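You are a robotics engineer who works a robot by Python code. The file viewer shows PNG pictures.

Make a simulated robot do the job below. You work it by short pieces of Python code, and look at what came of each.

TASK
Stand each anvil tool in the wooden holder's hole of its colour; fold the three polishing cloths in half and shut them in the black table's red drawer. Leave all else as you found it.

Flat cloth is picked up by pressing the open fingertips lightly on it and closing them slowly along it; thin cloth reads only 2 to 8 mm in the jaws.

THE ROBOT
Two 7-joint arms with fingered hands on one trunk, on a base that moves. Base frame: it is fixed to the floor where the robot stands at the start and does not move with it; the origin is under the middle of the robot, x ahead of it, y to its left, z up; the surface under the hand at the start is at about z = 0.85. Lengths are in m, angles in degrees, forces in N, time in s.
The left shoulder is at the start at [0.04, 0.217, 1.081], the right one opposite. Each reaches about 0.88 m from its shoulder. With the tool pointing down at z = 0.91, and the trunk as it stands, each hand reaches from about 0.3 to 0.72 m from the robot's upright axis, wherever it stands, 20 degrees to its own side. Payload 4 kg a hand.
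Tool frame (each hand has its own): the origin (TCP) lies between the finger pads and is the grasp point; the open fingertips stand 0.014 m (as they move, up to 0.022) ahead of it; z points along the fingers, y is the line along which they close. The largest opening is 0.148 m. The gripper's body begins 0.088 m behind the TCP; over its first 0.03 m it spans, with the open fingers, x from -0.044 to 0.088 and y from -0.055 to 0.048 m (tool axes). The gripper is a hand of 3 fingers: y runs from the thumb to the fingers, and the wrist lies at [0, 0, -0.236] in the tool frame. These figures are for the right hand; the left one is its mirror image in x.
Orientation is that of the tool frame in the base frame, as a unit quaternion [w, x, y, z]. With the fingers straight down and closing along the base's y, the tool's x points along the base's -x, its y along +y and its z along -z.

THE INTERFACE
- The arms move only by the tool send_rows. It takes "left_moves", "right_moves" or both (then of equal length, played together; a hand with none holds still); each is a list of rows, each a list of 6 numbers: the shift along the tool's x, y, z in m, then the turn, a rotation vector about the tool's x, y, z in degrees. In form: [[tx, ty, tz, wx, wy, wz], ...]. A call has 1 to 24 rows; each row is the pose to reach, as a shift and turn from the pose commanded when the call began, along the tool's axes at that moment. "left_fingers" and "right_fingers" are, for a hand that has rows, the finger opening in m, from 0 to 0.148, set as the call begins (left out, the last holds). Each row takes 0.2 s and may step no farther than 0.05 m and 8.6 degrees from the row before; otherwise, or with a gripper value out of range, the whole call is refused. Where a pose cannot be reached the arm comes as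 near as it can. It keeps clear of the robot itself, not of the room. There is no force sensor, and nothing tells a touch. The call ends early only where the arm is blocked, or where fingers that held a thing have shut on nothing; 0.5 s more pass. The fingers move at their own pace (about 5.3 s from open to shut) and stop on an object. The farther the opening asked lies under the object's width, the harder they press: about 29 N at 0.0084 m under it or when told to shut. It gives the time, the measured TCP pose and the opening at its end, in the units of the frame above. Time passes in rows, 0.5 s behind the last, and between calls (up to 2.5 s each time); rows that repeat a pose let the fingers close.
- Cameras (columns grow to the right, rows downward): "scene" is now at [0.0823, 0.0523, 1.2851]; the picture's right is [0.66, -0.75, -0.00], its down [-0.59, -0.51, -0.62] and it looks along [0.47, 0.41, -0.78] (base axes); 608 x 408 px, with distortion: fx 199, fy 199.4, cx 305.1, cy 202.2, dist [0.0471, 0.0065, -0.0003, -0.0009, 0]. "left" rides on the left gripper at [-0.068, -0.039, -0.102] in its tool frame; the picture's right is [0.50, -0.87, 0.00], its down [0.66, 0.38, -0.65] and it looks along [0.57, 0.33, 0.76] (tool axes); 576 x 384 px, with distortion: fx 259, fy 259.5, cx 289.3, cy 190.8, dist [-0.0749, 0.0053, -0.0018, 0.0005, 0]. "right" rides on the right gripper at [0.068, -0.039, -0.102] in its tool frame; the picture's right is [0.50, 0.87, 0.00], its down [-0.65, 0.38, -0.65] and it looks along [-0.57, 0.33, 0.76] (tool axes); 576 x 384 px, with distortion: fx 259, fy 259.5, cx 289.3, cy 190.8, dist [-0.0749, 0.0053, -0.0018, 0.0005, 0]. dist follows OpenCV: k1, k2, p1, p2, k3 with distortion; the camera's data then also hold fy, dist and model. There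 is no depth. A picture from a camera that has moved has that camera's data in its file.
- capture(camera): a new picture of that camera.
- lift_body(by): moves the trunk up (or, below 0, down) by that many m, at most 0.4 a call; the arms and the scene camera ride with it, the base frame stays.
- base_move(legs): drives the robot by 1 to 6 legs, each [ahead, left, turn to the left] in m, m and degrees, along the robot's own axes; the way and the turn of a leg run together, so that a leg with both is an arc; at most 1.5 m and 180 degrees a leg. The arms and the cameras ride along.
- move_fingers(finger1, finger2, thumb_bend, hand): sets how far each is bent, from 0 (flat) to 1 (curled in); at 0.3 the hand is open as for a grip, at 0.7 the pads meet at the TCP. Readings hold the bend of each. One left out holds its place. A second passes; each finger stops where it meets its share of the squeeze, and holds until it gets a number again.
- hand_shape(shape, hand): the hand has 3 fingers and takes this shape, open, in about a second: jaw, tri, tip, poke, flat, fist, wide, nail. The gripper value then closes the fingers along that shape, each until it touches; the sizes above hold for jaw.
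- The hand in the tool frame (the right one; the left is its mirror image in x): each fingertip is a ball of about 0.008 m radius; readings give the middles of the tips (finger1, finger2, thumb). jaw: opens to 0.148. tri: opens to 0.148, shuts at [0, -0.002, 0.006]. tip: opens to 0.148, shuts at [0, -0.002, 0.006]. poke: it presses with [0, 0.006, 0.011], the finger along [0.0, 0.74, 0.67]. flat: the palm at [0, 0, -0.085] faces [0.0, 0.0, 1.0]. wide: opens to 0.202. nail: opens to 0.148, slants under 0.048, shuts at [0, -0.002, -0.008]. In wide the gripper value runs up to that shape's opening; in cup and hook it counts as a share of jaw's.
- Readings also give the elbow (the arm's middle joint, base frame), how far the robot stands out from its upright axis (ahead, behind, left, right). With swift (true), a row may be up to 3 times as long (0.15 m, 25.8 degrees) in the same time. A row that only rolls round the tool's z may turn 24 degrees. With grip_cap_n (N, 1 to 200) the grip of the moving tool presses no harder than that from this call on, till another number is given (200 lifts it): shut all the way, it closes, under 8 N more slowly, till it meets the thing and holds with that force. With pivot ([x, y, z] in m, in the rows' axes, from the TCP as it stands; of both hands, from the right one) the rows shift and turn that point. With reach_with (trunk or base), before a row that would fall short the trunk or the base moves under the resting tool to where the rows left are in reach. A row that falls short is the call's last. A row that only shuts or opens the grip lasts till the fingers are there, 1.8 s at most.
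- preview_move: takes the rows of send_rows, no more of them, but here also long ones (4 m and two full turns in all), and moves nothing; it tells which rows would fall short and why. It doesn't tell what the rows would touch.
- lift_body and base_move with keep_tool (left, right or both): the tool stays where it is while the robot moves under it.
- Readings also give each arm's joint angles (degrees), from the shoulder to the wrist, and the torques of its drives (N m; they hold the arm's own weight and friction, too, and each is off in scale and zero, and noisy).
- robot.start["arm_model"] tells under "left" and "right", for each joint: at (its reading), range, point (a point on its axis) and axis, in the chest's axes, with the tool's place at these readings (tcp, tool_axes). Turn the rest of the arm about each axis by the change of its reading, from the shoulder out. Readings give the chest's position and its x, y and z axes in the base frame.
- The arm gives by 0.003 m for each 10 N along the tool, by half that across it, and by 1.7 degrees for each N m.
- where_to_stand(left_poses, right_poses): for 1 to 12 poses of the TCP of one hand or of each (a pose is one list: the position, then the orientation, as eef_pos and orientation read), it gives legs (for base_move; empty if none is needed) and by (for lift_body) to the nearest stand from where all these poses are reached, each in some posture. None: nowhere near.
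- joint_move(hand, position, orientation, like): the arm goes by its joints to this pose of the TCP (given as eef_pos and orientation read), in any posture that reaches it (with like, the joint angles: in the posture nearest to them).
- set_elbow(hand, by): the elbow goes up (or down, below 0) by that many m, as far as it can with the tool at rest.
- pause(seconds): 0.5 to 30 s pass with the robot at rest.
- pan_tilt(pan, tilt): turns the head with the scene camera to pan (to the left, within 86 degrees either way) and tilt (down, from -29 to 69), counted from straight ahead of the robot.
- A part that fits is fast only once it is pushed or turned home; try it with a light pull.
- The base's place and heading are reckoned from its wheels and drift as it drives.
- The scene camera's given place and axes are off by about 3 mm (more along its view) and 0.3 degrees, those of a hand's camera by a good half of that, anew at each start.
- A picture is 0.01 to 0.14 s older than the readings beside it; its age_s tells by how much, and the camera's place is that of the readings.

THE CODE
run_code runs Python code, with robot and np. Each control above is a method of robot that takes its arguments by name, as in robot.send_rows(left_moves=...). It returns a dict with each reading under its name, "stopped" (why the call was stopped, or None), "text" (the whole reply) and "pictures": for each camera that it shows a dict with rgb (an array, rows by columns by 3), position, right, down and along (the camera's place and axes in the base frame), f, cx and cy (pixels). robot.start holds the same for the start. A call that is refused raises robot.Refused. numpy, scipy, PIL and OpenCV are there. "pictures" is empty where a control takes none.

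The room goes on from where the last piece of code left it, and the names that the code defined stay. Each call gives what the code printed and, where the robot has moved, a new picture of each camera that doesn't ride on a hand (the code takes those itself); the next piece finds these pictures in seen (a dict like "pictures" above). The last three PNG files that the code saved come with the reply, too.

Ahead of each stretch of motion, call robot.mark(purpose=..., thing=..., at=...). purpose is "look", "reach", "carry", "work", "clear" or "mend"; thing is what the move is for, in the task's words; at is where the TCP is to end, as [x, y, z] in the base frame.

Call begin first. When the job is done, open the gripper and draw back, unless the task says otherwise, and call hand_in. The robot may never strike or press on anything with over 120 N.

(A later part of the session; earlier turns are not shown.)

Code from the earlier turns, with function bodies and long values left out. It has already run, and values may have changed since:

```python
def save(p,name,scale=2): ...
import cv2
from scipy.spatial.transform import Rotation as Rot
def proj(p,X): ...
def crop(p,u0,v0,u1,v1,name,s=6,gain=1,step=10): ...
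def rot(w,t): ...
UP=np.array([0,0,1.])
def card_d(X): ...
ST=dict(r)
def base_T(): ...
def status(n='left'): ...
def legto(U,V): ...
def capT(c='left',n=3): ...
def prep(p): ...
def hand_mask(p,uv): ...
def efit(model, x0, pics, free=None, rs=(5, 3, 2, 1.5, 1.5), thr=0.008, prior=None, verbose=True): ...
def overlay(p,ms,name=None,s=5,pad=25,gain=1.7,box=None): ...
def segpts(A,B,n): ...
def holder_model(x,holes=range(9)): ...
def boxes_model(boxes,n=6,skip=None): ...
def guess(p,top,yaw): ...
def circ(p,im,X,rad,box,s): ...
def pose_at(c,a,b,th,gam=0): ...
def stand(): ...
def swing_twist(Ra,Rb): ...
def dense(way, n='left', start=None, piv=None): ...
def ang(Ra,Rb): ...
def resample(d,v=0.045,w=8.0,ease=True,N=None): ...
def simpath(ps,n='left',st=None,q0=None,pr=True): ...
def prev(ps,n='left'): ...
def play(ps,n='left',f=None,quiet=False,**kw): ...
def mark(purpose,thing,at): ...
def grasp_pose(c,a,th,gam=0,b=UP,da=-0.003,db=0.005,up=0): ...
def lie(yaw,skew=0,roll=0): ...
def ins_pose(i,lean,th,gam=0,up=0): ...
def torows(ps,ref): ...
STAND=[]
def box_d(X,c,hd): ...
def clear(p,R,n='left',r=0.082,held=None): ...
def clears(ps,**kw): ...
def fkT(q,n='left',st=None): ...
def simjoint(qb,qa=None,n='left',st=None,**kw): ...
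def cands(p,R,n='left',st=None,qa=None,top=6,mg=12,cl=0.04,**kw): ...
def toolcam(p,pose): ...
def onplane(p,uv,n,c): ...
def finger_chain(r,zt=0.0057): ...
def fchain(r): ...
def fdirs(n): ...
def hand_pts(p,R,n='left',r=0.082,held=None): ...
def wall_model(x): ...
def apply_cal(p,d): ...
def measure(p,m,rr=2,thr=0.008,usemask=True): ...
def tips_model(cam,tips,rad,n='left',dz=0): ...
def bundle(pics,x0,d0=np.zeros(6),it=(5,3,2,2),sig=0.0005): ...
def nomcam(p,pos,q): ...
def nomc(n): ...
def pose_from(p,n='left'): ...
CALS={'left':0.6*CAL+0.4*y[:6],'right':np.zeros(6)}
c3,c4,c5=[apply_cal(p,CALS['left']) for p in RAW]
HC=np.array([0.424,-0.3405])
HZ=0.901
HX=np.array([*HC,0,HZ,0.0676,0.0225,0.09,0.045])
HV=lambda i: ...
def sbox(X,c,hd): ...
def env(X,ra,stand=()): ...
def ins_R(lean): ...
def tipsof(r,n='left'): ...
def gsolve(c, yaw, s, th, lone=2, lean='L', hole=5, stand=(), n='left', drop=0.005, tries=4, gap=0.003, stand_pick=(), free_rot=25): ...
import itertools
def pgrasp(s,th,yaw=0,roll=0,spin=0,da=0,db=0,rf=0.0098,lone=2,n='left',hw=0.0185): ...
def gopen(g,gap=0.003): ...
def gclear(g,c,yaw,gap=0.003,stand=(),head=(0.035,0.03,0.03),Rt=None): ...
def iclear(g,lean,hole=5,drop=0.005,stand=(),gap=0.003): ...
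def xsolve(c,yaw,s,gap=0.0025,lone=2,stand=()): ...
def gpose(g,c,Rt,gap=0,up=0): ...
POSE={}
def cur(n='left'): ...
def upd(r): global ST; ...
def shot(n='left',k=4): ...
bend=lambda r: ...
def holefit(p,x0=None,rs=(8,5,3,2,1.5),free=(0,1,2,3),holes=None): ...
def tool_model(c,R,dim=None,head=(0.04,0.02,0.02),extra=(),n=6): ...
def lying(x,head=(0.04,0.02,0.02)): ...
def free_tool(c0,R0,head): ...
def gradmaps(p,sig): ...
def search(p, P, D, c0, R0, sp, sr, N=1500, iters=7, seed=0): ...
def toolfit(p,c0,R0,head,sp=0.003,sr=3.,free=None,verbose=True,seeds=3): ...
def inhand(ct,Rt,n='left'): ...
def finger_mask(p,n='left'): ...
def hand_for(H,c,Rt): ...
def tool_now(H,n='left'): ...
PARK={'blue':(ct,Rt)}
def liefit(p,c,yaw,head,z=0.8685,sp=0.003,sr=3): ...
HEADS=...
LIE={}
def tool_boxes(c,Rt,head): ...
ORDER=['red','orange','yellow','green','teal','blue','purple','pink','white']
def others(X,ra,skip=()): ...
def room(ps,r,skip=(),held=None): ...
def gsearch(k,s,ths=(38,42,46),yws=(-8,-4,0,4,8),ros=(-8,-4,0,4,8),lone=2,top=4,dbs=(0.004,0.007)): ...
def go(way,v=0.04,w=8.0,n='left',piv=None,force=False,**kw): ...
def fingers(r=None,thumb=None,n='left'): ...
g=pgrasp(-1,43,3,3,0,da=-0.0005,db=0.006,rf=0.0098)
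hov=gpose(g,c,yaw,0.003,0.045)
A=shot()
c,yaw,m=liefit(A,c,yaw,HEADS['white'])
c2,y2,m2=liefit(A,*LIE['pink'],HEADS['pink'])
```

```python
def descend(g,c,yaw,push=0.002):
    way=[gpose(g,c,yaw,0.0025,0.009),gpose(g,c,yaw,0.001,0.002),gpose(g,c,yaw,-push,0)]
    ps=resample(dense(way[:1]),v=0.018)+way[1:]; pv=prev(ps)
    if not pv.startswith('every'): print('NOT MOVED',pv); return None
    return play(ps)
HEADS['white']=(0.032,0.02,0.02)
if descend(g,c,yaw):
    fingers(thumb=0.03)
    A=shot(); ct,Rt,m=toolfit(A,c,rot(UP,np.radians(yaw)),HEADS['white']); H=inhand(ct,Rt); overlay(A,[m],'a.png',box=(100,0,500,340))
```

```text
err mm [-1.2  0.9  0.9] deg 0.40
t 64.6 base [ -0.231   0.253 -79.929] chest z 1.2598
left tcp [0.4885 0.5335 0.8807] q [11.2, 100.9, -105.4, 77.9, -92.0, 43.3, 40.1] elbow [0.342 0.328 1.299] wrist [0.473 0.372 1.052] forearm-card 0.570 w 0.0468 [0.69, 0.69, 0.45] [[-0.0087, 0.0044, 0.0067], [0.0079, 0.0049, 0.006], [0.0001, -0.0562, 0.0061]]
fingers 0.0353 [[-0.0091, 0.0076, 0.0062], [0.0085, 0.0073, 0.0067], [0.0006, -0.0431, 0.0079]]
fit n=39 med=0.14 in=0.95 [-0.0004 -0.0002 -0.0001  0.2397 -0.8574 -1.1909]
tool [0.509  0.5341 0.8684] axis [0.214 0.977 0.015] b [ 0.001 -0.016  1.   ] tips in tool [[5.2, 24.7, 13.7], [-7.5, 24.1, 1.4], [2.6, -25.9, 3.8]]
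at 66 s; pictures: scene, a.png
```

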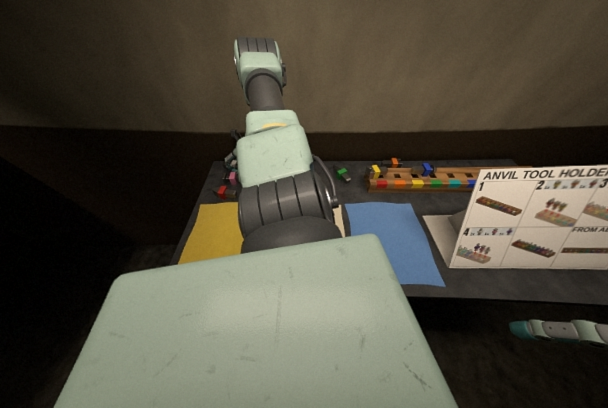

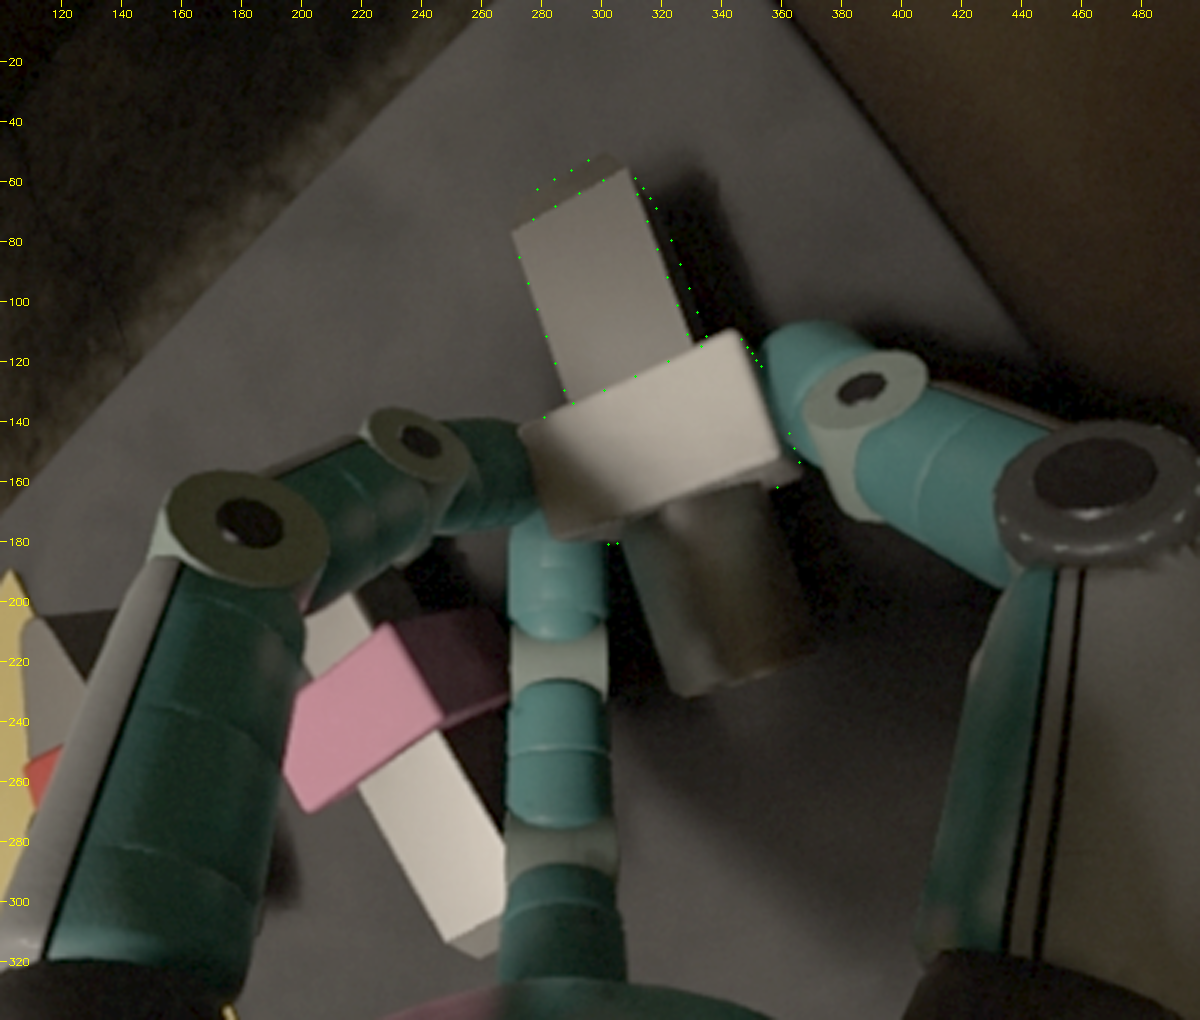

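```python
def carry_plan(H,i,stand_UV,zc=1.03,lift=0.07,lean='L',k=0,via=None):
    u,v,hd=base_T(); tgt=np.array([HC[0]+(u-stand_UV[0]),HV(i)+(v-stand_UV[1]),zc]); p,R=cur(); c0,R0=tool_now(H)
    way=[(p+[0,0,0.02],R),(p+[-0.006,0,lift],R)]+(via or [])+[(*hand_for(H,tgt,ins_R(lean)),k)]
    return resample(dense(way[:1]),v=0.012,ease=False)+resample(dense(way[1:],start=way[0],piv=H[0]),v=0.046,w=8.3)
RG=g['r'].copy()
del LIE['white']; SV=(-0.222,-0.30)
ps=carry_plan(H,8,SV); pv=prev(ps); print(len(ps),pv,room(ps[3:],RG,held=H)); simpath(ps)
mark('carry','white anvil tool',hand_for(H,[HC[0],HV(8),HZ+0.01],ins_R('L'))[0])
if pv.startswith('every'):
    play(ps); A=shot(); ct,Rt,m=toolfit(A,*tool_now(H),HEADS['white']); H=inhand(ct,Rt); overlay(A,[m],'a.png',box=(0,0,576,384))
```

```text
17 every row is in reach {'wall': 19.1, 'table': 65.3, 'holder': 71.6, 'tools': 36.2, 'card': 205.4}
cost 9 mg 22 cl 0.185 end [ 41. 107. -71. 104. -41.  22.  31.] psi -60
err mm [-0.7 -0.3 -1.8] deg 0.67
t 70.5 base [ -0.231   0.253 -79.929] chest z 1.2598
left tcp [ 0.3974 -0.046   1.0334] q [53.2, 107.1, -78.4, 104.9, -55.3, 25.6, 42.0] elbow [0.328 0.37  1.313] wrist [0.415 0.127 1.192] forearm-card 0.382 w 0.0353 [0.68, 0.67, 0.54] [[-0.0092, 0.0074, 0.0048], [0.0085, 0.0073, 0.0067], [-0.0001, -0.0427, 0.0079]]
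fit n=42 med=0.12 in=0.95 [-0.001   0.0002 -0.0005  0.9614 -2.7393  0.6645]
tool [ 0.414  -0.0571  1.0277] axis [-0.017  0.054 -0.998] b [0.01  0.999 0.053] tips in tool [[4.8, 23.6, 14.0], [-7.7, 23.2, 1.3], [2.4, -26.4, 4.4]]
at 71 s; pictures: scene, a.png
```

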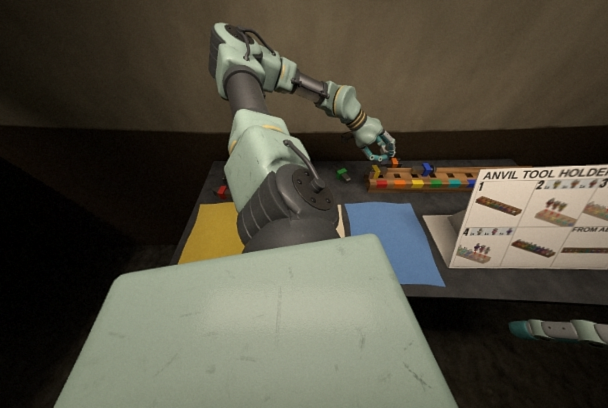

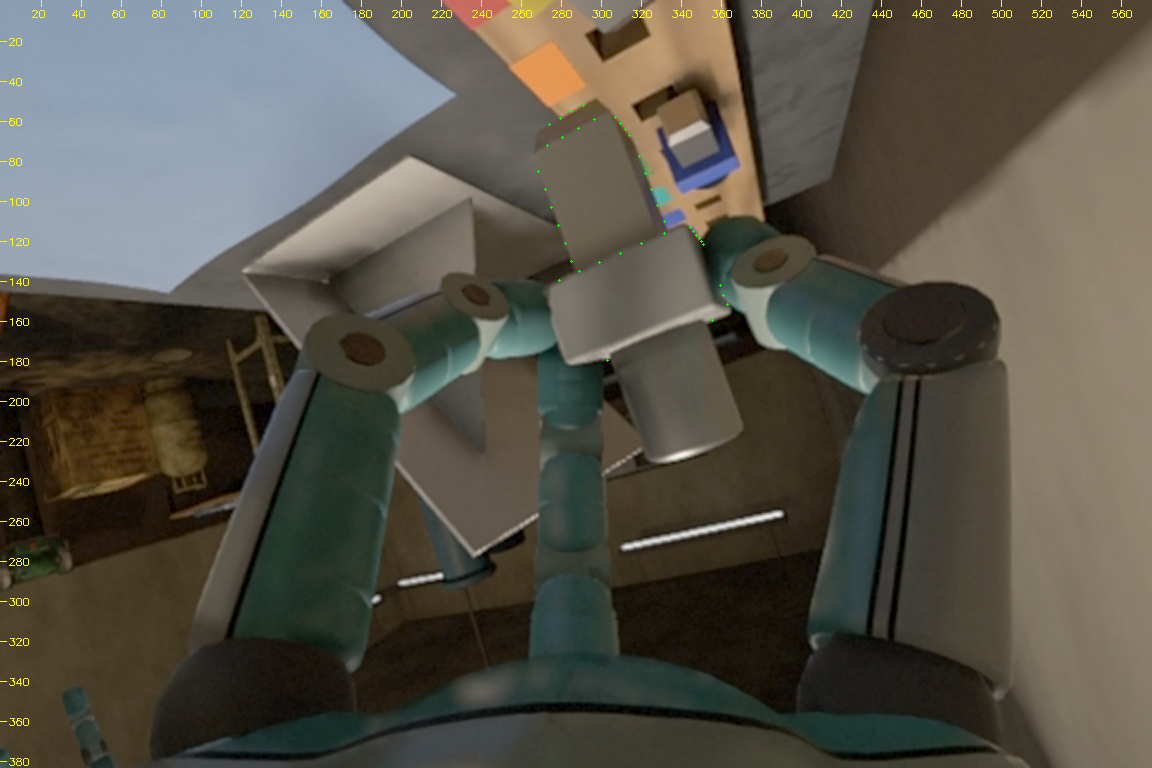

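```python
upd(robot.base_move(legs=[legto(*SV)])); status()
A0=shot(); save(A0,'a.png'); overlay(A0,[holder_model(HX)],'a.png',box=(0,0,576,384))
```

```text
t 74.4 base [ -0.223  -0.297 -79.429] chest z 1.2598
left tcp [ 0.4109 -0.5877  1.0341] q [53.4, 107.3, -78.5, 105.0, -55.2, 25.6, 41.8] elbow [ 0.34  -0.173  1.313] wrist [ 0.427 -0.414  1.192] forearm-card 0.204 w 0.0353 [0.68, 0.67, 0.54] [[-0.0092, 0.0074, 0.0048], [0.0085, 0.0073, 0.0067], [-0.0001, -0.0427, 0.0079]]
at 74 s; pictures: scene, a.png
```

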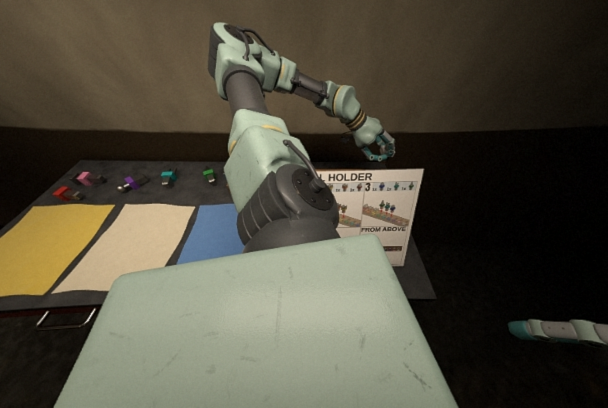

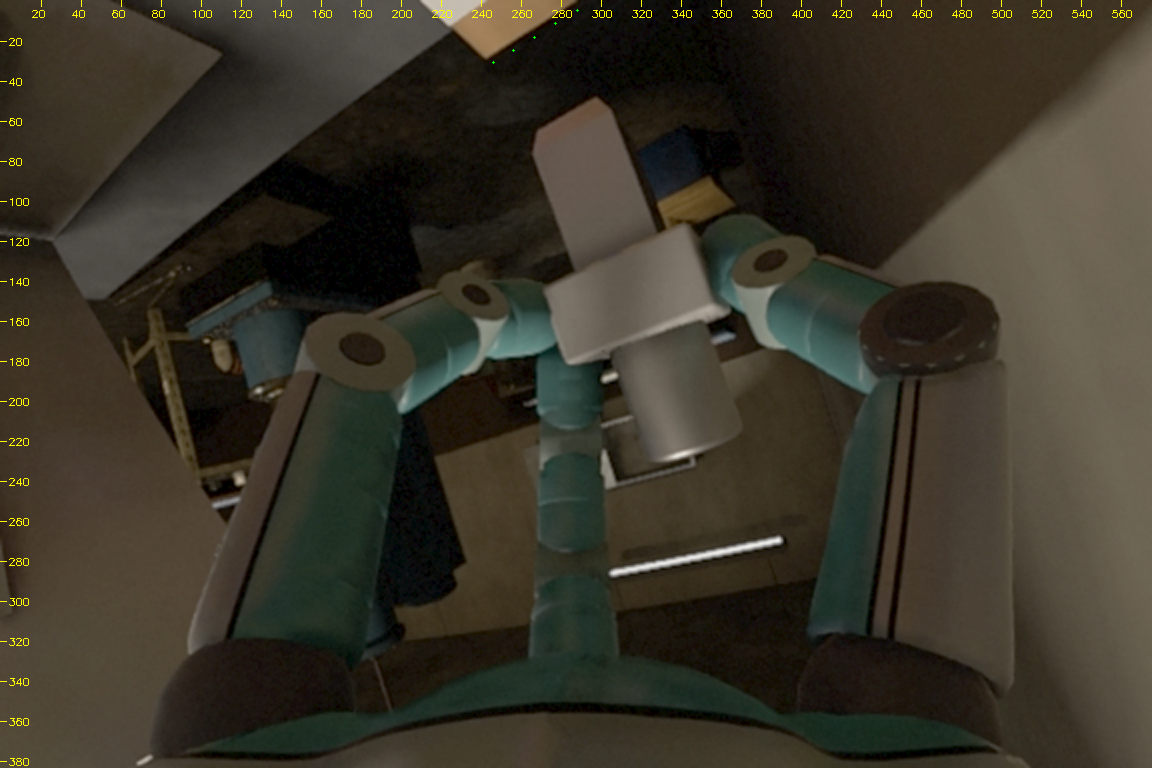

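```python
ct,Rt,m=toolfit(A0,*tool_now(H),HEADS['white'],sp=0.001,sr=1.5); H=inhand(ct,Rt)
go([hand_for(H,[HC[0],HV(8)+0.002,HZ+0.05+0.013],ins_R('L'))],v=0.025)
A=shot(k=6); x=holefit(A,rs=(12,8,5,3,2,1.5)); ct,Rt,m=toolfit(A,*tool_now(H),HEADS['white'],sp=0.001,sr=1.5); H1=inhand(ct,Rt); overlay(A,[holder_model(x),m],'a.png',box=(150,0,420,200))
```

```text
fit n=40 med=0.12 in=0.90 [ 0.0001  0.0003 -0.0002 -0.0085  0.1011  0.1382]
tool [ 0.4276 -0.5982  1.0282] axis [-0.02   0.051 -0.999] b [0.005 0.999 0.051] tips in tool [[4.6, 23.7, 13.7], [-7.8, 23.3, 0.9], [2.1, -26.3, 4.1]]
err mm [-0.7 -1.1 -1.4] deg 0.29
t 75.7 base [ -0.223  -0.297 -79.429] chest z 1.2598
left tcp [ 0.4074 -0.5987  0.9678] q [64.6, 101.5, -98.2, 102.4, -40.4, 13.8, 27.1] elbow [ 0.349 -0.19   1.275] wrist [ 0.419 -0.418  1.118] forearm-card 0.172 w 0.0353 [0.68, 0.67, 0.54] [[-0.0089, 0.0068, 0.0049], [0.0079, 0.0082, 0.0074], [-0.0001, -0.0427, 0.0079]]
fit n=19 med=0.21 in=0.89 [ 0.4064 -0.3317  3.084   0.9036  0.0676  0.0225  0.09    0.045 ]
fit n=34 med=0.32 in=0.74 [-0.001  -0.0015 -0.0005  5.172  -0.1496  0.2402]
tool [ 0.4233 -0.6109  0.9621] axis [-0.004  0.007 -1.   ] b [0.087 0.996 0.007] tips in tool [[4.1, 23.3, 12.8], [-7.4, 23.4, 0.2], [1.5, -26.7, 8.0]]
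at 76 s; pictures: scene, a.png
```

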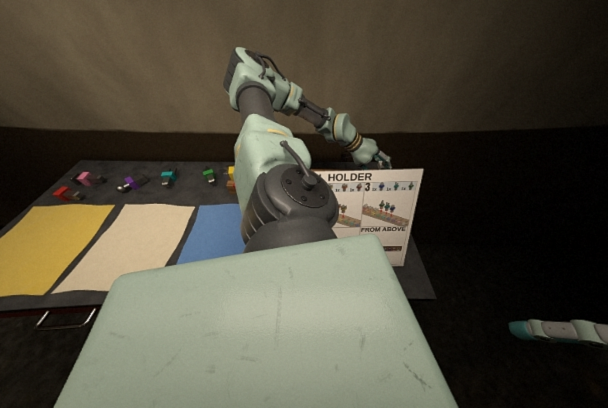

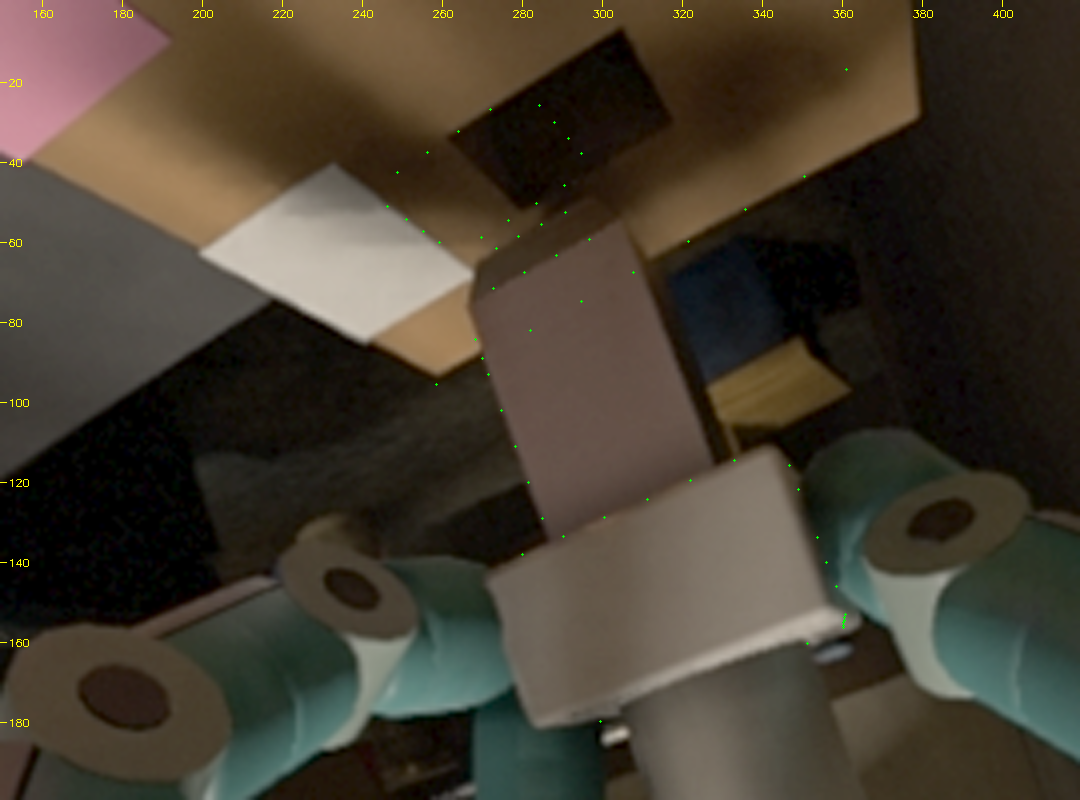

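```python
PATCH=[0.0405,0.0235]
def local_pts(holes,s=0.0225,patch=None,wd=0.09):
    pw,pu=patch or PATCH; P=[];D=[]
    def add(a,b,n): p,d=segpts(np.array([*a,0.]),np.array([*b,0.]),n); P.append(p); D.append(d)
    for i in holes:
        v=-(i-4)*0.0676; cs=[(-s/2,v-s/2),(s/2,v-s/2),(s/2,v+s/2),(-s/2,v+s/2)]
        if i not in STAND:
            for k in range(4): add(cs[k],cs[(k+1)%4],8)
        add((-wd/2,v-pw/2),(-pu,v-pw/2),4); add((-wd/2,v+pw/2),(-pu,v+pw/2),4); add((-pu,v-pw/2),(-pu,v+pw/2),6)
        add((wd/2,v-0.034),(wd/2,v+0.034),6)
        if i in(0,8): e=v+(0.045 if i==0 else -0.045); add((-wd/2,e),(wd/2,e),10)
    return np.vstack(P),np.vstack(D)
def occluded(P,cam,boxes,pad=0.002):
    v=cam-P; v/=np.linalg.norm(v,axis=1)[:,None]; out=np.zeros(len(P),bool)
    for cc,RR,dims in boxes:
        o=(P-cc)@RR; d=v@RR; hd=np.array(dims)/2+pad
        with np.errstate(all='ignore'): t1=(-hd-o)/d; t2=(hd-o)/d
        out|=np.maximum(t1,t2).min(1)>np.maximum(np.minimum(t1,t2).max(1),0.0)
    return out
def obstacles(held=None):
    b=[] if held is None else tool_boxes(*held)
    for k,(c,yaw) in LIE.items(): b+=tool_boxes(c,yaw,HEADS[k])
    for i in STAND: b+=tool_boxes([HC[0],HV(i),HZ+0.01],ins_R('L'),HEADS[ORDER[i]])[::2]
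    return b
def hfit(p,i,held=None,sp=(0.005,0.005,0.0007),syaw=0.5,holes=None):
    holes=[j for j in range(9) if abs(j-i)<=2] if holes is None else holes
    P,D=local_pts(holes); c0=np.array([HC[0],HV(i),HZ]); P=P+[0,(i-4)*0.0676,0]
    ok=~occluded(P+c0,np.array(p['position']),obstacles(held))&hand_mask(p,proj(p,P+c0)); P,D=P[ok],D[ok]
    mu,sc=max((search(p,P,D,c0,np.eye(3),np.array(sp),np.array([1e-3,1e-3,syaw]),N=1000,seed=k) for k in range(3)),key=lambda x:x[1])
    def m(x): R=rot(UP,np.radians(x[3])); return c0+x[:3]+P@R.T,D@R.T,(lambda c:np.ones(len(P),bool))
    x=efit(m,np.r_[mu[:3],mu[5]],[p],rs=(2.5,2,1.5,1.5),prior=lambda z:[z[2]/sp[2]*0.5,z[3]/syaw*0.5]); return c0+x[:3],x[3],m(x)
def pfit(p):
    def m(x):
        P,D=local_pts(range(9),x[6],(x[4],x[5])); R=rot(UP,np.radians(x[3])); return np.array([*HC,HZ])+x[:3]+P@R.T,D@R.T,(lambda c:np.ones(len(P),bool))
    return efit(m,[0,0,0,0,*PATCH,0.0225],p,rs=(4,3,2,1.5))
xp=pfit([c5]); xp=pfit([c3,c4]); PATCH=list(xp[4:6])
hc,hyaw,hm=hfit(A,8,(*tool_now(H),HEADS['white'])); print(hc,hyaw,tool_now(H)[0],tool_now(H)[1].round(3))
overlay(A,[hm,tool_model(*tool_now(H),None,(0.03,0.012,0.012))],'a.png',box=(150,0,420,200))
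```

```text
fit n=145 med=0.21 in=0.97 [ 0.0007  0.0008 -0.0016 -0.1088  0.0396  0.0238  0.0235]
fit n=948 med=0.16 in=1.00 [-0.0002  0.0001  0.0014 -0.0617  0.0397  0.0237  0.0216]
fit n=39 med=0.25 in=0.69 [ 0.0075  0.0052 -0.0004  1.8264]
[ 0.43151544 -0.6056897   0.90063901] 1.8263687874529901 [ 0.42434737 -0.60940714  0.96266399] [[ 0.    -1.    -0.003]
 [ 0.004 -0.003  1.   ]
 [-1.    -0.     0.004]]
at 76 s; pictures: a.png
```

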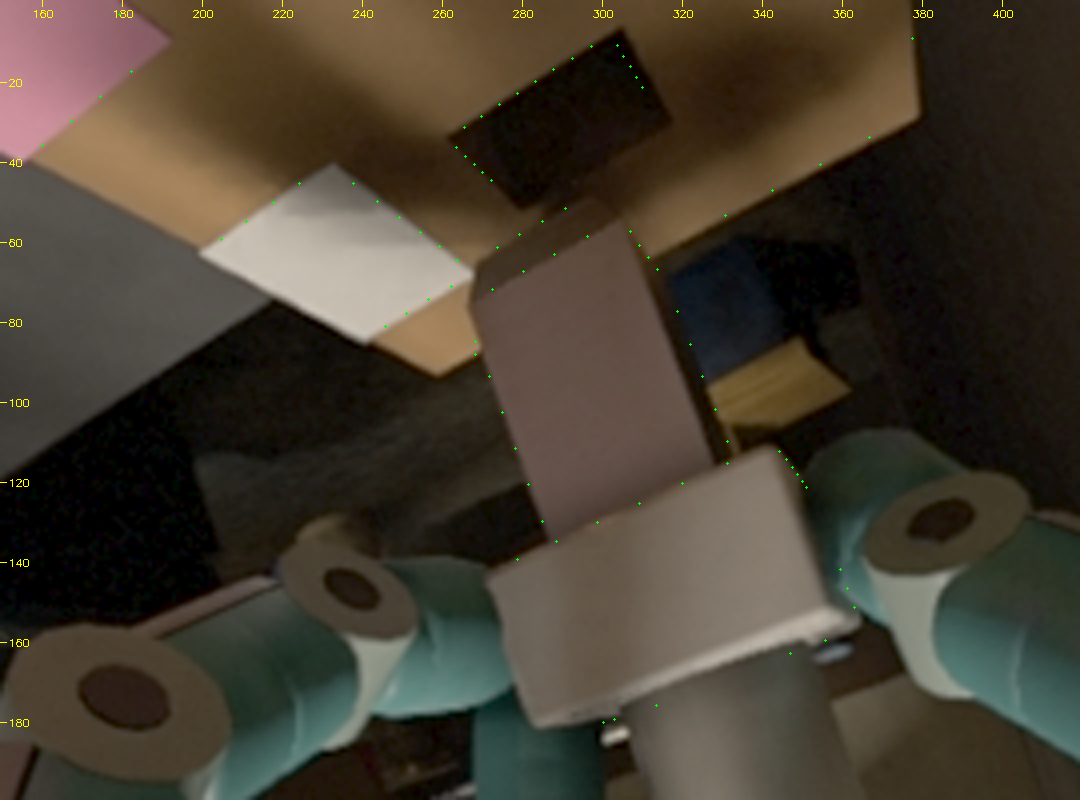

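```python
def finger_depth(p,n='left'):
    pose=cur(n); C=toolcam(p,pose); m=np.full(p['rgb'].shape[:2],9.,np.float32); items=[]
    for d,tip in zip(fdirs(n),np.array(ST[n+'_fingertips'])):
        c=fchain(tip@d); off=tip-(d*c[3][0]+UP*c[3][1])
        for k,ra in enumerate((.0115,.010,.0078)):
            for t in np.linspace(0,1,10):
                x=c[k]*(1-t)+c[k+1]*t; X=d*x[0]+UP*x[1]+off*(k+t)/3; items.append((np.linalg.norm(X-C['position']),proj(C,X)[0],ra))
    for z,uv,ra in sorted(items,key=lambda x:-x[0]): cv2.circle(m,(int(uv[0]),int(uv[1])),int(259*ra/z*1.05+1),float(z),-1)
    cv2.fillPoly(m,[np.array([(70,384),(72,320),(180,312),(182,352),(290,322),(395,352),(398,312),(508,320),(510,384)])],0.03)
    return m
def fvis(p,X):
    uv=proj(p,X); i=np.clip(uv.round().astype(int),0,[575,383]); return np.linalg.norm(X-p['position'],axis=1)<p['depth'][i[:,1],i[:,0]]+0.002
def shot(n='left',k=4):
    p=capT(n,k); POSE[n]=pose_from(p,n); raw=p; p=apply_cal(p,CALS[n]); p['raw']=raw; p['depth']=finger_depth(p,n); p['mask']=p['depth']<1; p['pose']=cur(n); return p
def nomask(p):
    if 'nm' not in p: prep(p); q={k:v for k,v in p.items() if not k.startswith('g')}; q['mask']=None; p['nm']=q
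    return p['nm']
def toolfit(p,c0,R0,head,sp=0.003,sr=3.,free=None,verbose=True,seeds=3,wide=True,dim=None):
    c0=np.array(c0,float); sp=np.ones(3)*sp; sr=np.ones(3)*sr; P,D,vis=tool_model(c0,R0,dim,head,n=8); ok=vis(np.array(p['position']))&fvis(p,P); q=nomask(p)
    ok&=hand_mask(q,proj(q,P)); Pl,Dl=(P[ok]-c0)@R0,D[ok]@R0; mu=np.zeros(6)
    if wide: mu,sc=max((search(q,Pl,Dl,c0,R0,sp,sr,seed=k) for k in range(seeds)),key=lambda x:x[1])
    R1=R0@Rot.from_rotvec(np.radians(mu[3:])).as_matrix(); c1=c0+mu[:3]; P,D,vis=tool_model(c1,R1,dim,head,n=8); ok=vis(np.array(p['position']))&fvis(p,P); Pl,Dl=(P[ok]-c1)@R1,D[ok]@R1
    def m(x): R=R0@Rot.from_rotvec(np.radians(x[3:6])).as_matrix(); return c0+x[:3]+Pl@R.T,Dl@R.T,(lambda c:np.ones(len(Pl),bool))
    x=efit(m,mu,[q],rs=(2.5,2,1.5,1.5),free=free,prior=lambda z:np.r_[z[:3]/(sp+1e-9),z[3:]/(sr+1e-9)]*0.5,verbose=verbose)
    return c0+x[:3],R0@Rot.from_rotvec(np.radians(x[3:6])).as_matrix(),m(x)
_ov=overlay
def overlay(p,ms,*a,**k): return _ov(nomask(p),ms,*a,**k)
A=shot(k=8)
ct,Rt,m=toolfit(A,*tool_now(H),HEADS['white'],sp=0.001,sr=1.5); H1=inhand(ct,Rt)
hc,hyaw,hm=hfit(A,8,None,sp=(0.005,0.005,0.002),syaw=1.5); print(hc,hyaw,'tip',ct+Rt[:,0]*0.05)
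overlay(A,[hm,m],'a.png',box=(150,0,420,200))
```

```text
fit n=49 med=0.23 in=0.82 [-0.0017 -0.0029 -0.001   6.1733 -0.8426 -0.0942]
tool [ 0.4226 -0.6123  0.9617] axis [ 0.002  0.019 -1.   ] b [0.105 0.994 0.019] tips in tool [[3.7, 23.0, 13.8], [-7.9, 22.8, 1.4], [1.3, -27.2, 10.0]]
fit n=51 med=0.26 in=0.88 [0.009  0.0085 0.0019 1.6412]
[ 0.4329685  -0.6024199   0.90286257] 1.6412401584583671 tip [ 0.42274066 -0.61137546  0.91170035]
at 76 s; pictures: a.png
```

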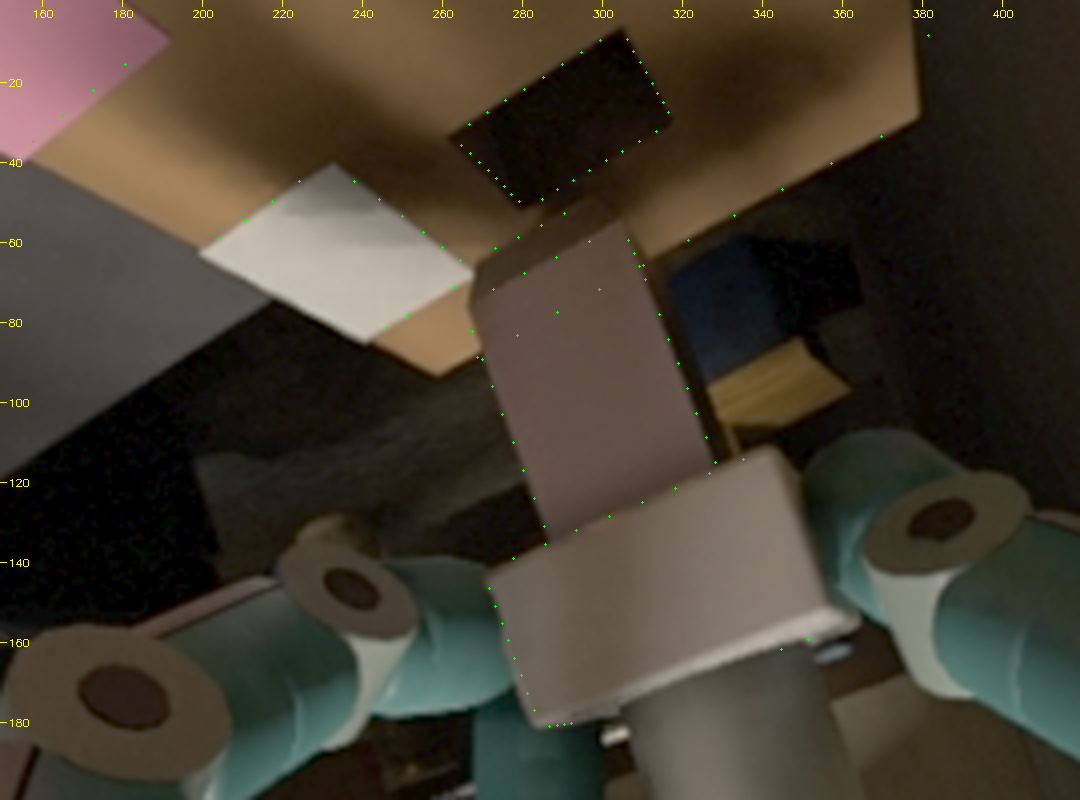

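```python
import inspect
def boxes_model(boxes,n=6,skip=None):
    P=[];D=[];N1=[];N2=[];own=[]
    for bi,(c,R,dims) in enumerate(boxes):
        dims=np.array(dims)
        for ax in range(3):
            j,k=[a for a in range(3) if a!=ax]
            for sj in(-1,1):
                for sk in(-1,1):
                    if skip and skip(bi,ax,j,sj,k,sk): continue
                    m=c+R[:,j]*sj*dims[j]/2+R[:,k]*sk*dims[k]/2; p,d=segpts(m-R[:,ax]*dims[ax]/2,m+R[:,ax]*dims[ax]/2,n)
                    P.append(p);D.append(d);N1.append(np.tile(R[:,j]*sj,(n,1)));N2.append(np.tile(R[:,k]*sk,(n,1)));own+= [bi]*n
    P,D,N1,N2,own=np.vstack(P),np.vstack(D),np.vstack(N1),np.vstack(N2),np.array(own)
    def vis(cam,extra=()):
        v=cam-P; v/=np.linalg.norm(v,axis=1)[:,None]; a=(v*N1).sum(1); b=(v*N2).sum(1)
        ok=(np.maximum(a,b)>0.09)
        for bi,(c,R,dims) in enumerate(list(boxes)+list(extra)):
            o=(P-c)@R; d=v@R; hd=np.array(dims)/2+(0.0004 if bi<len(boxes) else -0.0002)
            with np.errstate(all='ignore'): t1=(-hd-o)/d; t2=(hd-o)/d
            tn=np.minimum(t1,t2).max(1); tf=np.maximum(t1,t2).min(1); ok&=~((tf>np.maximum(tn,0.001))&(own!=bi))
        return ok
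    return P,D,vis
for Q in (A0,A):
    Q.pop('nm',None); Q['depth']=A['depth']
    c0=Q['pose'][0]+Q['pose'][1]@H[0]; R0=Q['pose'][1]@H[1]
    ct,Rt,m=toolfit(Q,c0,R0,HEADS['white'],sp=0.001,sr=1.5,wide=False); print(Q['pose'][1].T@(ct-Q['pose'][0]))
P,D=local_pts([7,8],0.0228); P=P+[0,4*0.0676,0]; c0=np.array([HC[0],HV(8),HZ]); ok=~occluded(P+hc,A['position'],tool_boxes(ct,Rt,HEADS['white']),0.0)&hand_mask(A,proj(A,P+hc))
def m6(x):
    P,D=local_pts([7,8],x[6]); P=(P+[0,4*0.0676,0])[ok]; R=Rot.from_rotvec(np.radians(x[3:6])).as_matrix(); return c0+x[:3]+P@R.T,D[ok]@R.T,(lambda c:np.ones(len(P),bool))
for fr in([0,1,2,5,6],[0,1,2,3,4,5,6]):
    x=efit(m6,[0.008,0.006,0,0,0,1.5,0.0228],[A],free=fr,rs=(5,4,3,2,1.5),prior=lambda z:z[3:5]/0.5*0.5)
overlay(A,[m6(x),m],'a.png',box=(100,0,420,200))
```

```text
fit n=66 med=0.23 in=0.88 [-0.0004 -0.0004 -0.0001  0.0036 -0.3105 -0.8657]
[ 0.00374647 -0.01601839  0.01145773]
fit n=67 med=0.20 in=0.91 [-0.0004 -0.0002  0.0001  0.1035  0.1781 -0.7444]
[ 0.0037285  -0.01605189  0.01121666]
fit n=58 med=0.16 in=0.97 [0.0082 0.0055 0.0002 0.     0.     1.3343 0.0238]
fit n=58 med=0.16 in=0.97 [ 0.0082  0.0054  0.0001 -0.025   0.0578  1.2832  0.0238]
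at 76 s; pictures: a.png
```

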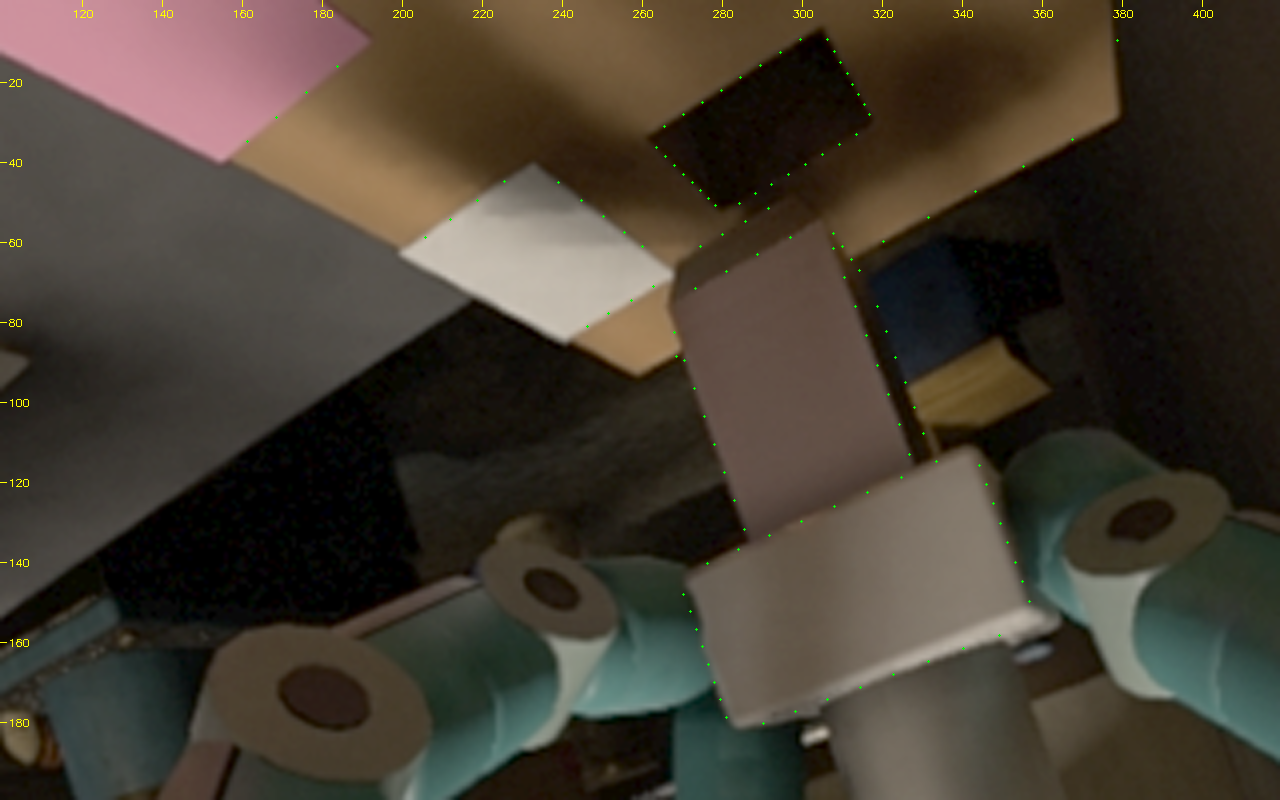

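```python
HS=0.0238; H=inhand(ct,Rt); hc=c0+x[:3]; hyaw=x[5]
def ins_at(H,hc,hyaw,tip,lean='L'): return hand_for(H,np.array(hc)+UP*(0.05+tip),rot(UP,np.radians(hyaw))@ins_R(lean))
ps=[ins_at(H,hc,hyaw,t) for t in(0.008,0.005,0.001,-0.004,-0.009,-0.013)]; print(prev(ps)); play(ps)
B=shot(); ct,Rt,m=toolfit(B,*tool_now(H),HEADS['white'],sp=0.001,sr=1.5,wide=False); inhand(ct,Rt); print('expected',tool_now(H)[0],'hole',hc); overlay(B,[m,m6(x)],'a.png',box=(100,0,420,200))
```

```text
tool [ 0.424  -0.6096  0.9627] axis [ 0.013  0.001 -1.   ] b [-0.001  1.     0.001] tips in tool [[4.2, 22.8, 13.5], [-7.2, 23.8, 0.9], [2.5, -26.7, 4.3]]
every row is in reach
err mm [-1.3 -1.4  0.9] deg 0.48
t 77.2 base [ -0.223  -0.297 -79.429] chest z 1.2598
left tcp [ 0.4152 -0.5959  0.9443] q [75.9, 100.0, -111.5, 99.0, -29.8, 13.6, 15.4] elbow [ 0.351 -0.195  1.259] wrist [ 0.426 -0.413  1.093] forearm-card 0.167 w 0.0353 [0.68, 0.67, 0.54] [[-0.0089, 0.0068, 0.0049], [0.0079, 0.0082, 0.0074], [-0.0001, -0.0427, 0.0079]]
fit n=56 med=0.18 in=0.91 [-0.0001 -0.0004 -0.0003  0.0461 -1.3125 -0.2936]
tool [ 0.4318 -0.607   0.9389] axis [ 0.005  0.018 -1.   ] b [-0.017  1.     0.017] tips in tool [[4.1, 22.7, 13.8], [-7.6, 23.7, 1.5], [2.5, -26.8, 4.7]]
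expected [ 0.43191612 -0.60661939  0.93925955] hole [ 0.43221751 -0.60549022  0.90112542]
at 77 s; pictures: scene, a.png
```

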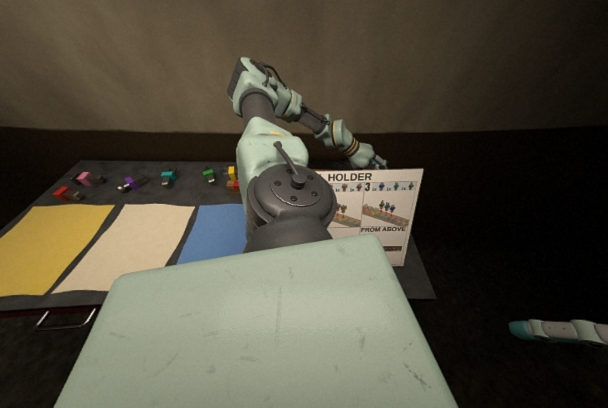

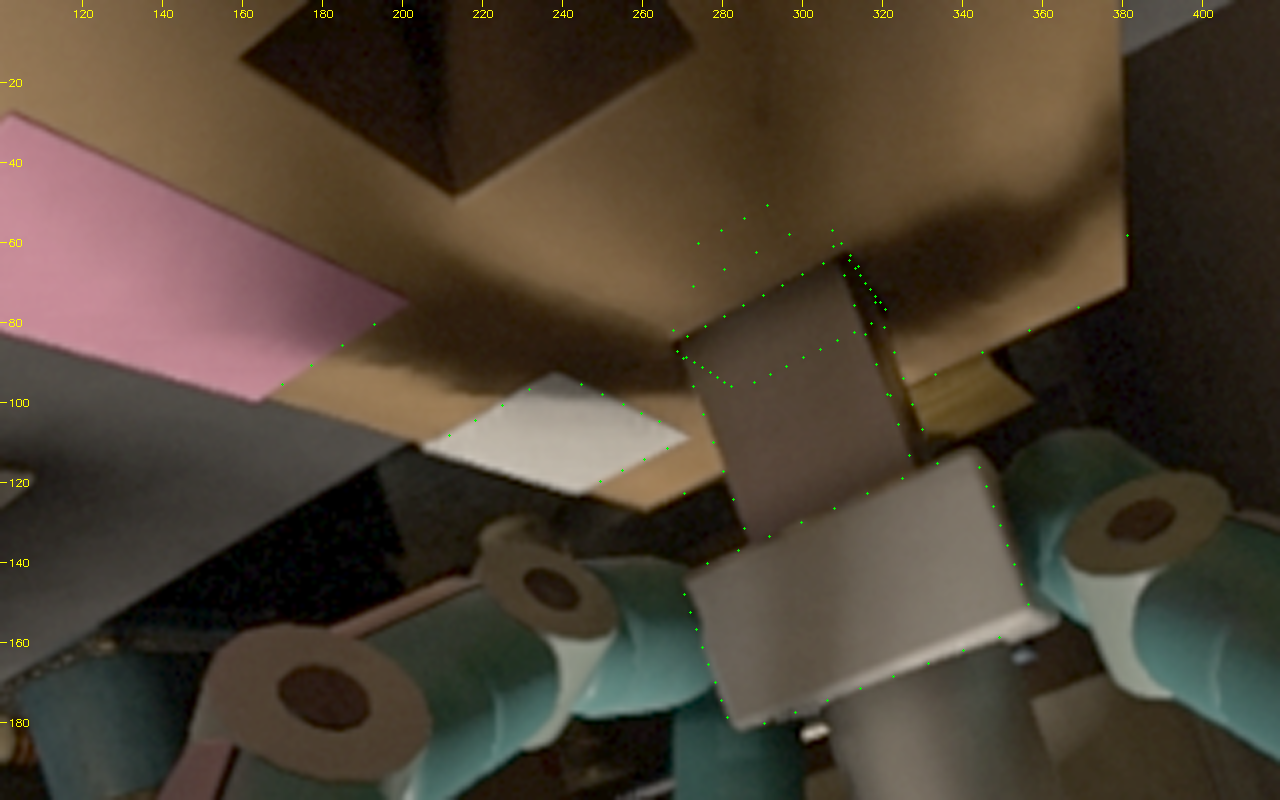

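```python
def hand_clear(pose,hc,i):
    X,ra=hand_pts(*pose,'left',[np.array(ST['left_fingertips'][j])@fdirs('left')[j] for j in range(3)]); X=X-(np.array(hc)-[HC[0],HV(i),HZ]); return env(X,ra)[2].min()
def deepest(H,hc,hyaw,i,lean='L',margin=0.0015):
    t=-0.039
    while hand_clear(ins_at(H,hc,hyaw,t,lean),hc,i)<margin: t+=0.001
    return t
t=deepest(H,hc,hyaw,8); print(t)
ps=[ins_at(H,hc,hyaw,q) for q in np.linspace(-0.012,t,5)[1:]]; print(prev(ps)); play(ps)
B=shot(); crop(B,100,0,420,200,'a.png',s=4,gain=1.7,step=20)
```

```text
-0.031999999999999994
every row is in reach
err mm [-0.9  0.2 -0.5] deg 0.42
t 78.4 base [ -0.223  -0.297 -79.429] chest z 1.2598
left tcp [ 0.4157 -0.5942  0.9239] q [82.3, 98.6, -120.1, 97.4, -23.2, 12.4, 9.0] elbow [ 0.352 -0.201  1.25 ] wrist [ 0.426 -0.414  1.075] forearm-card 0.162 w 0.0353 [0.68, 0.67, 0.54] [[-0.0089, 0.0068, 0.0049], [0.0079, 0.0082, 0.0074], [-0.0001, -0.0427, 0.0079]]
at 78 s; pictures: scene, a.png
```

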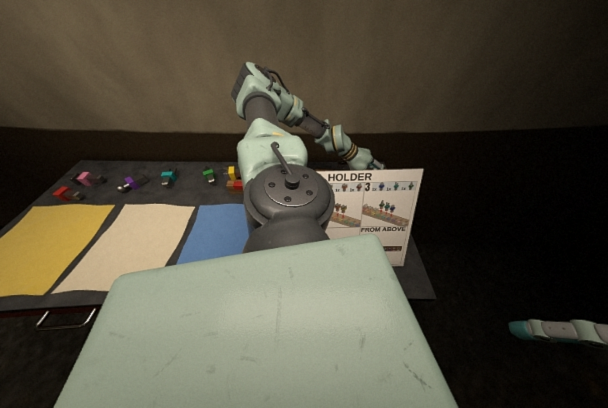

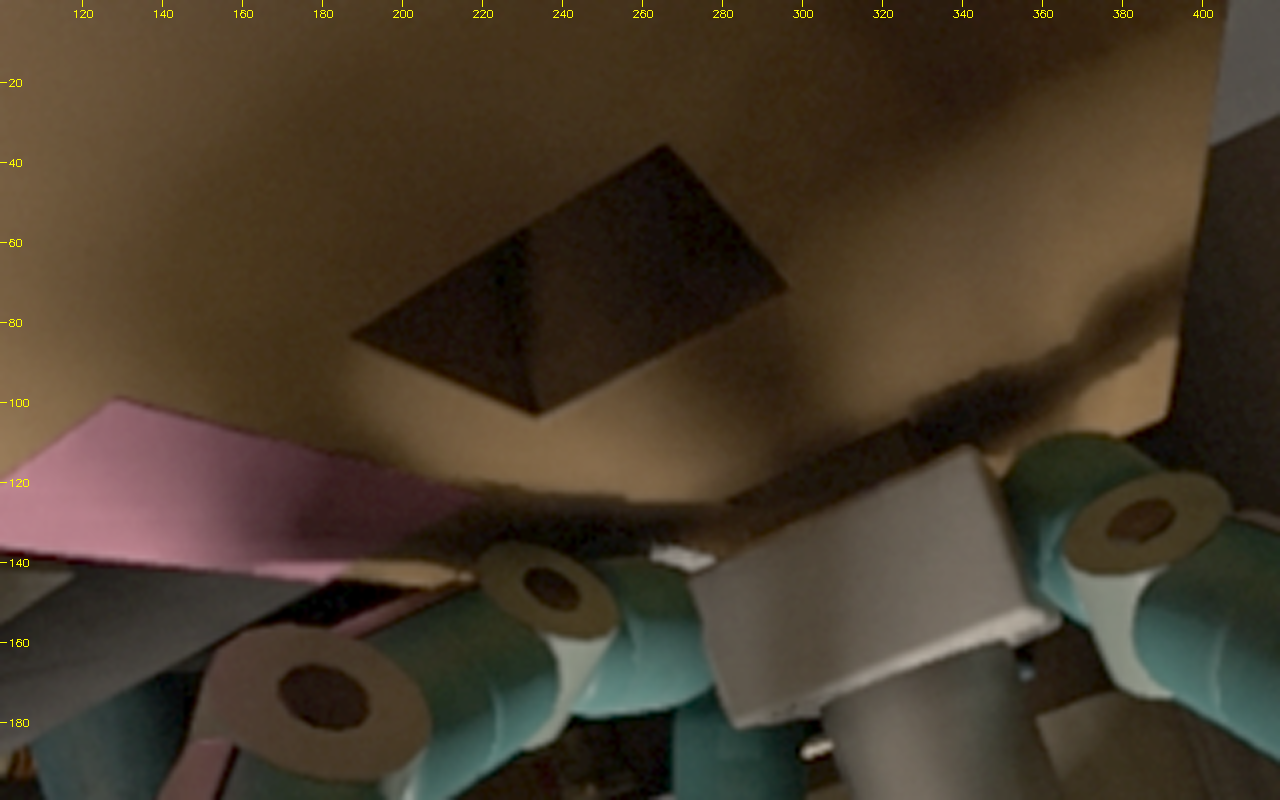

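```python
mark('clear','white anvil tool',cur()[0]+[0,0.05,0.07])
fingers(thumb=0.057)
p,R=cur(); way=[(p+R[:,1]*0.004+[0,0,0.001],R),(p+R[:,1]*0.004+[0,0.012,0.012],R),(p+R[:,1]*0.004+[0,0.04,0.04],R)]
play(way)
B=shot(); ct,Rt,m=toolfit(B,hc+UP*0.01,rot(UP,np.radians(hyaw))@ins_R('L'),HEADS['white'],sp=0.003,sr=1); print(ct-hc,Rt[:,0]); overlay(B,[m],'a.png',box=(100,0,450,250))
```

```text
fingers 0.0547 [[-0.0094, 0.0054, 0.0058], [0.0093, 0.0037, 0.0058], [-0.0008, -0.0635, 0.0061]]
err mm [ 0.5 -0.2 -0.5] deg 0.15
t 81.2 base [ -0.223  -0.297 -79.429] chest z 1.2598
left tcp [ 0.4111 -0.5556  0.9639] q [70.2, 106.7, -105.8, 104.0, -31.4, 15.4, 15.6] elbow [ 0.337 -0.158  1.279] wrist [ 0.421 -0.375  1.115] forearm-card 0.168 w 0.0486 [0.69, 0.69, 0.43] [[-0.0089, 0.0032, 0.0065], [0.0093, 0.0037, 0.0058], [-0.0005, -0.0585, 0.006]]
fit n=57 med=0.20 in=0.77 [ 0.0014 -0.0007  0.0012  0.2997  7.1343 -0.3101]
[ 0.00143791 -0.00066283  0.01121965] [ 0.00785349 -0.12406428 -0.9922431 ]
at 81 s; pictures: scene, a.png
```

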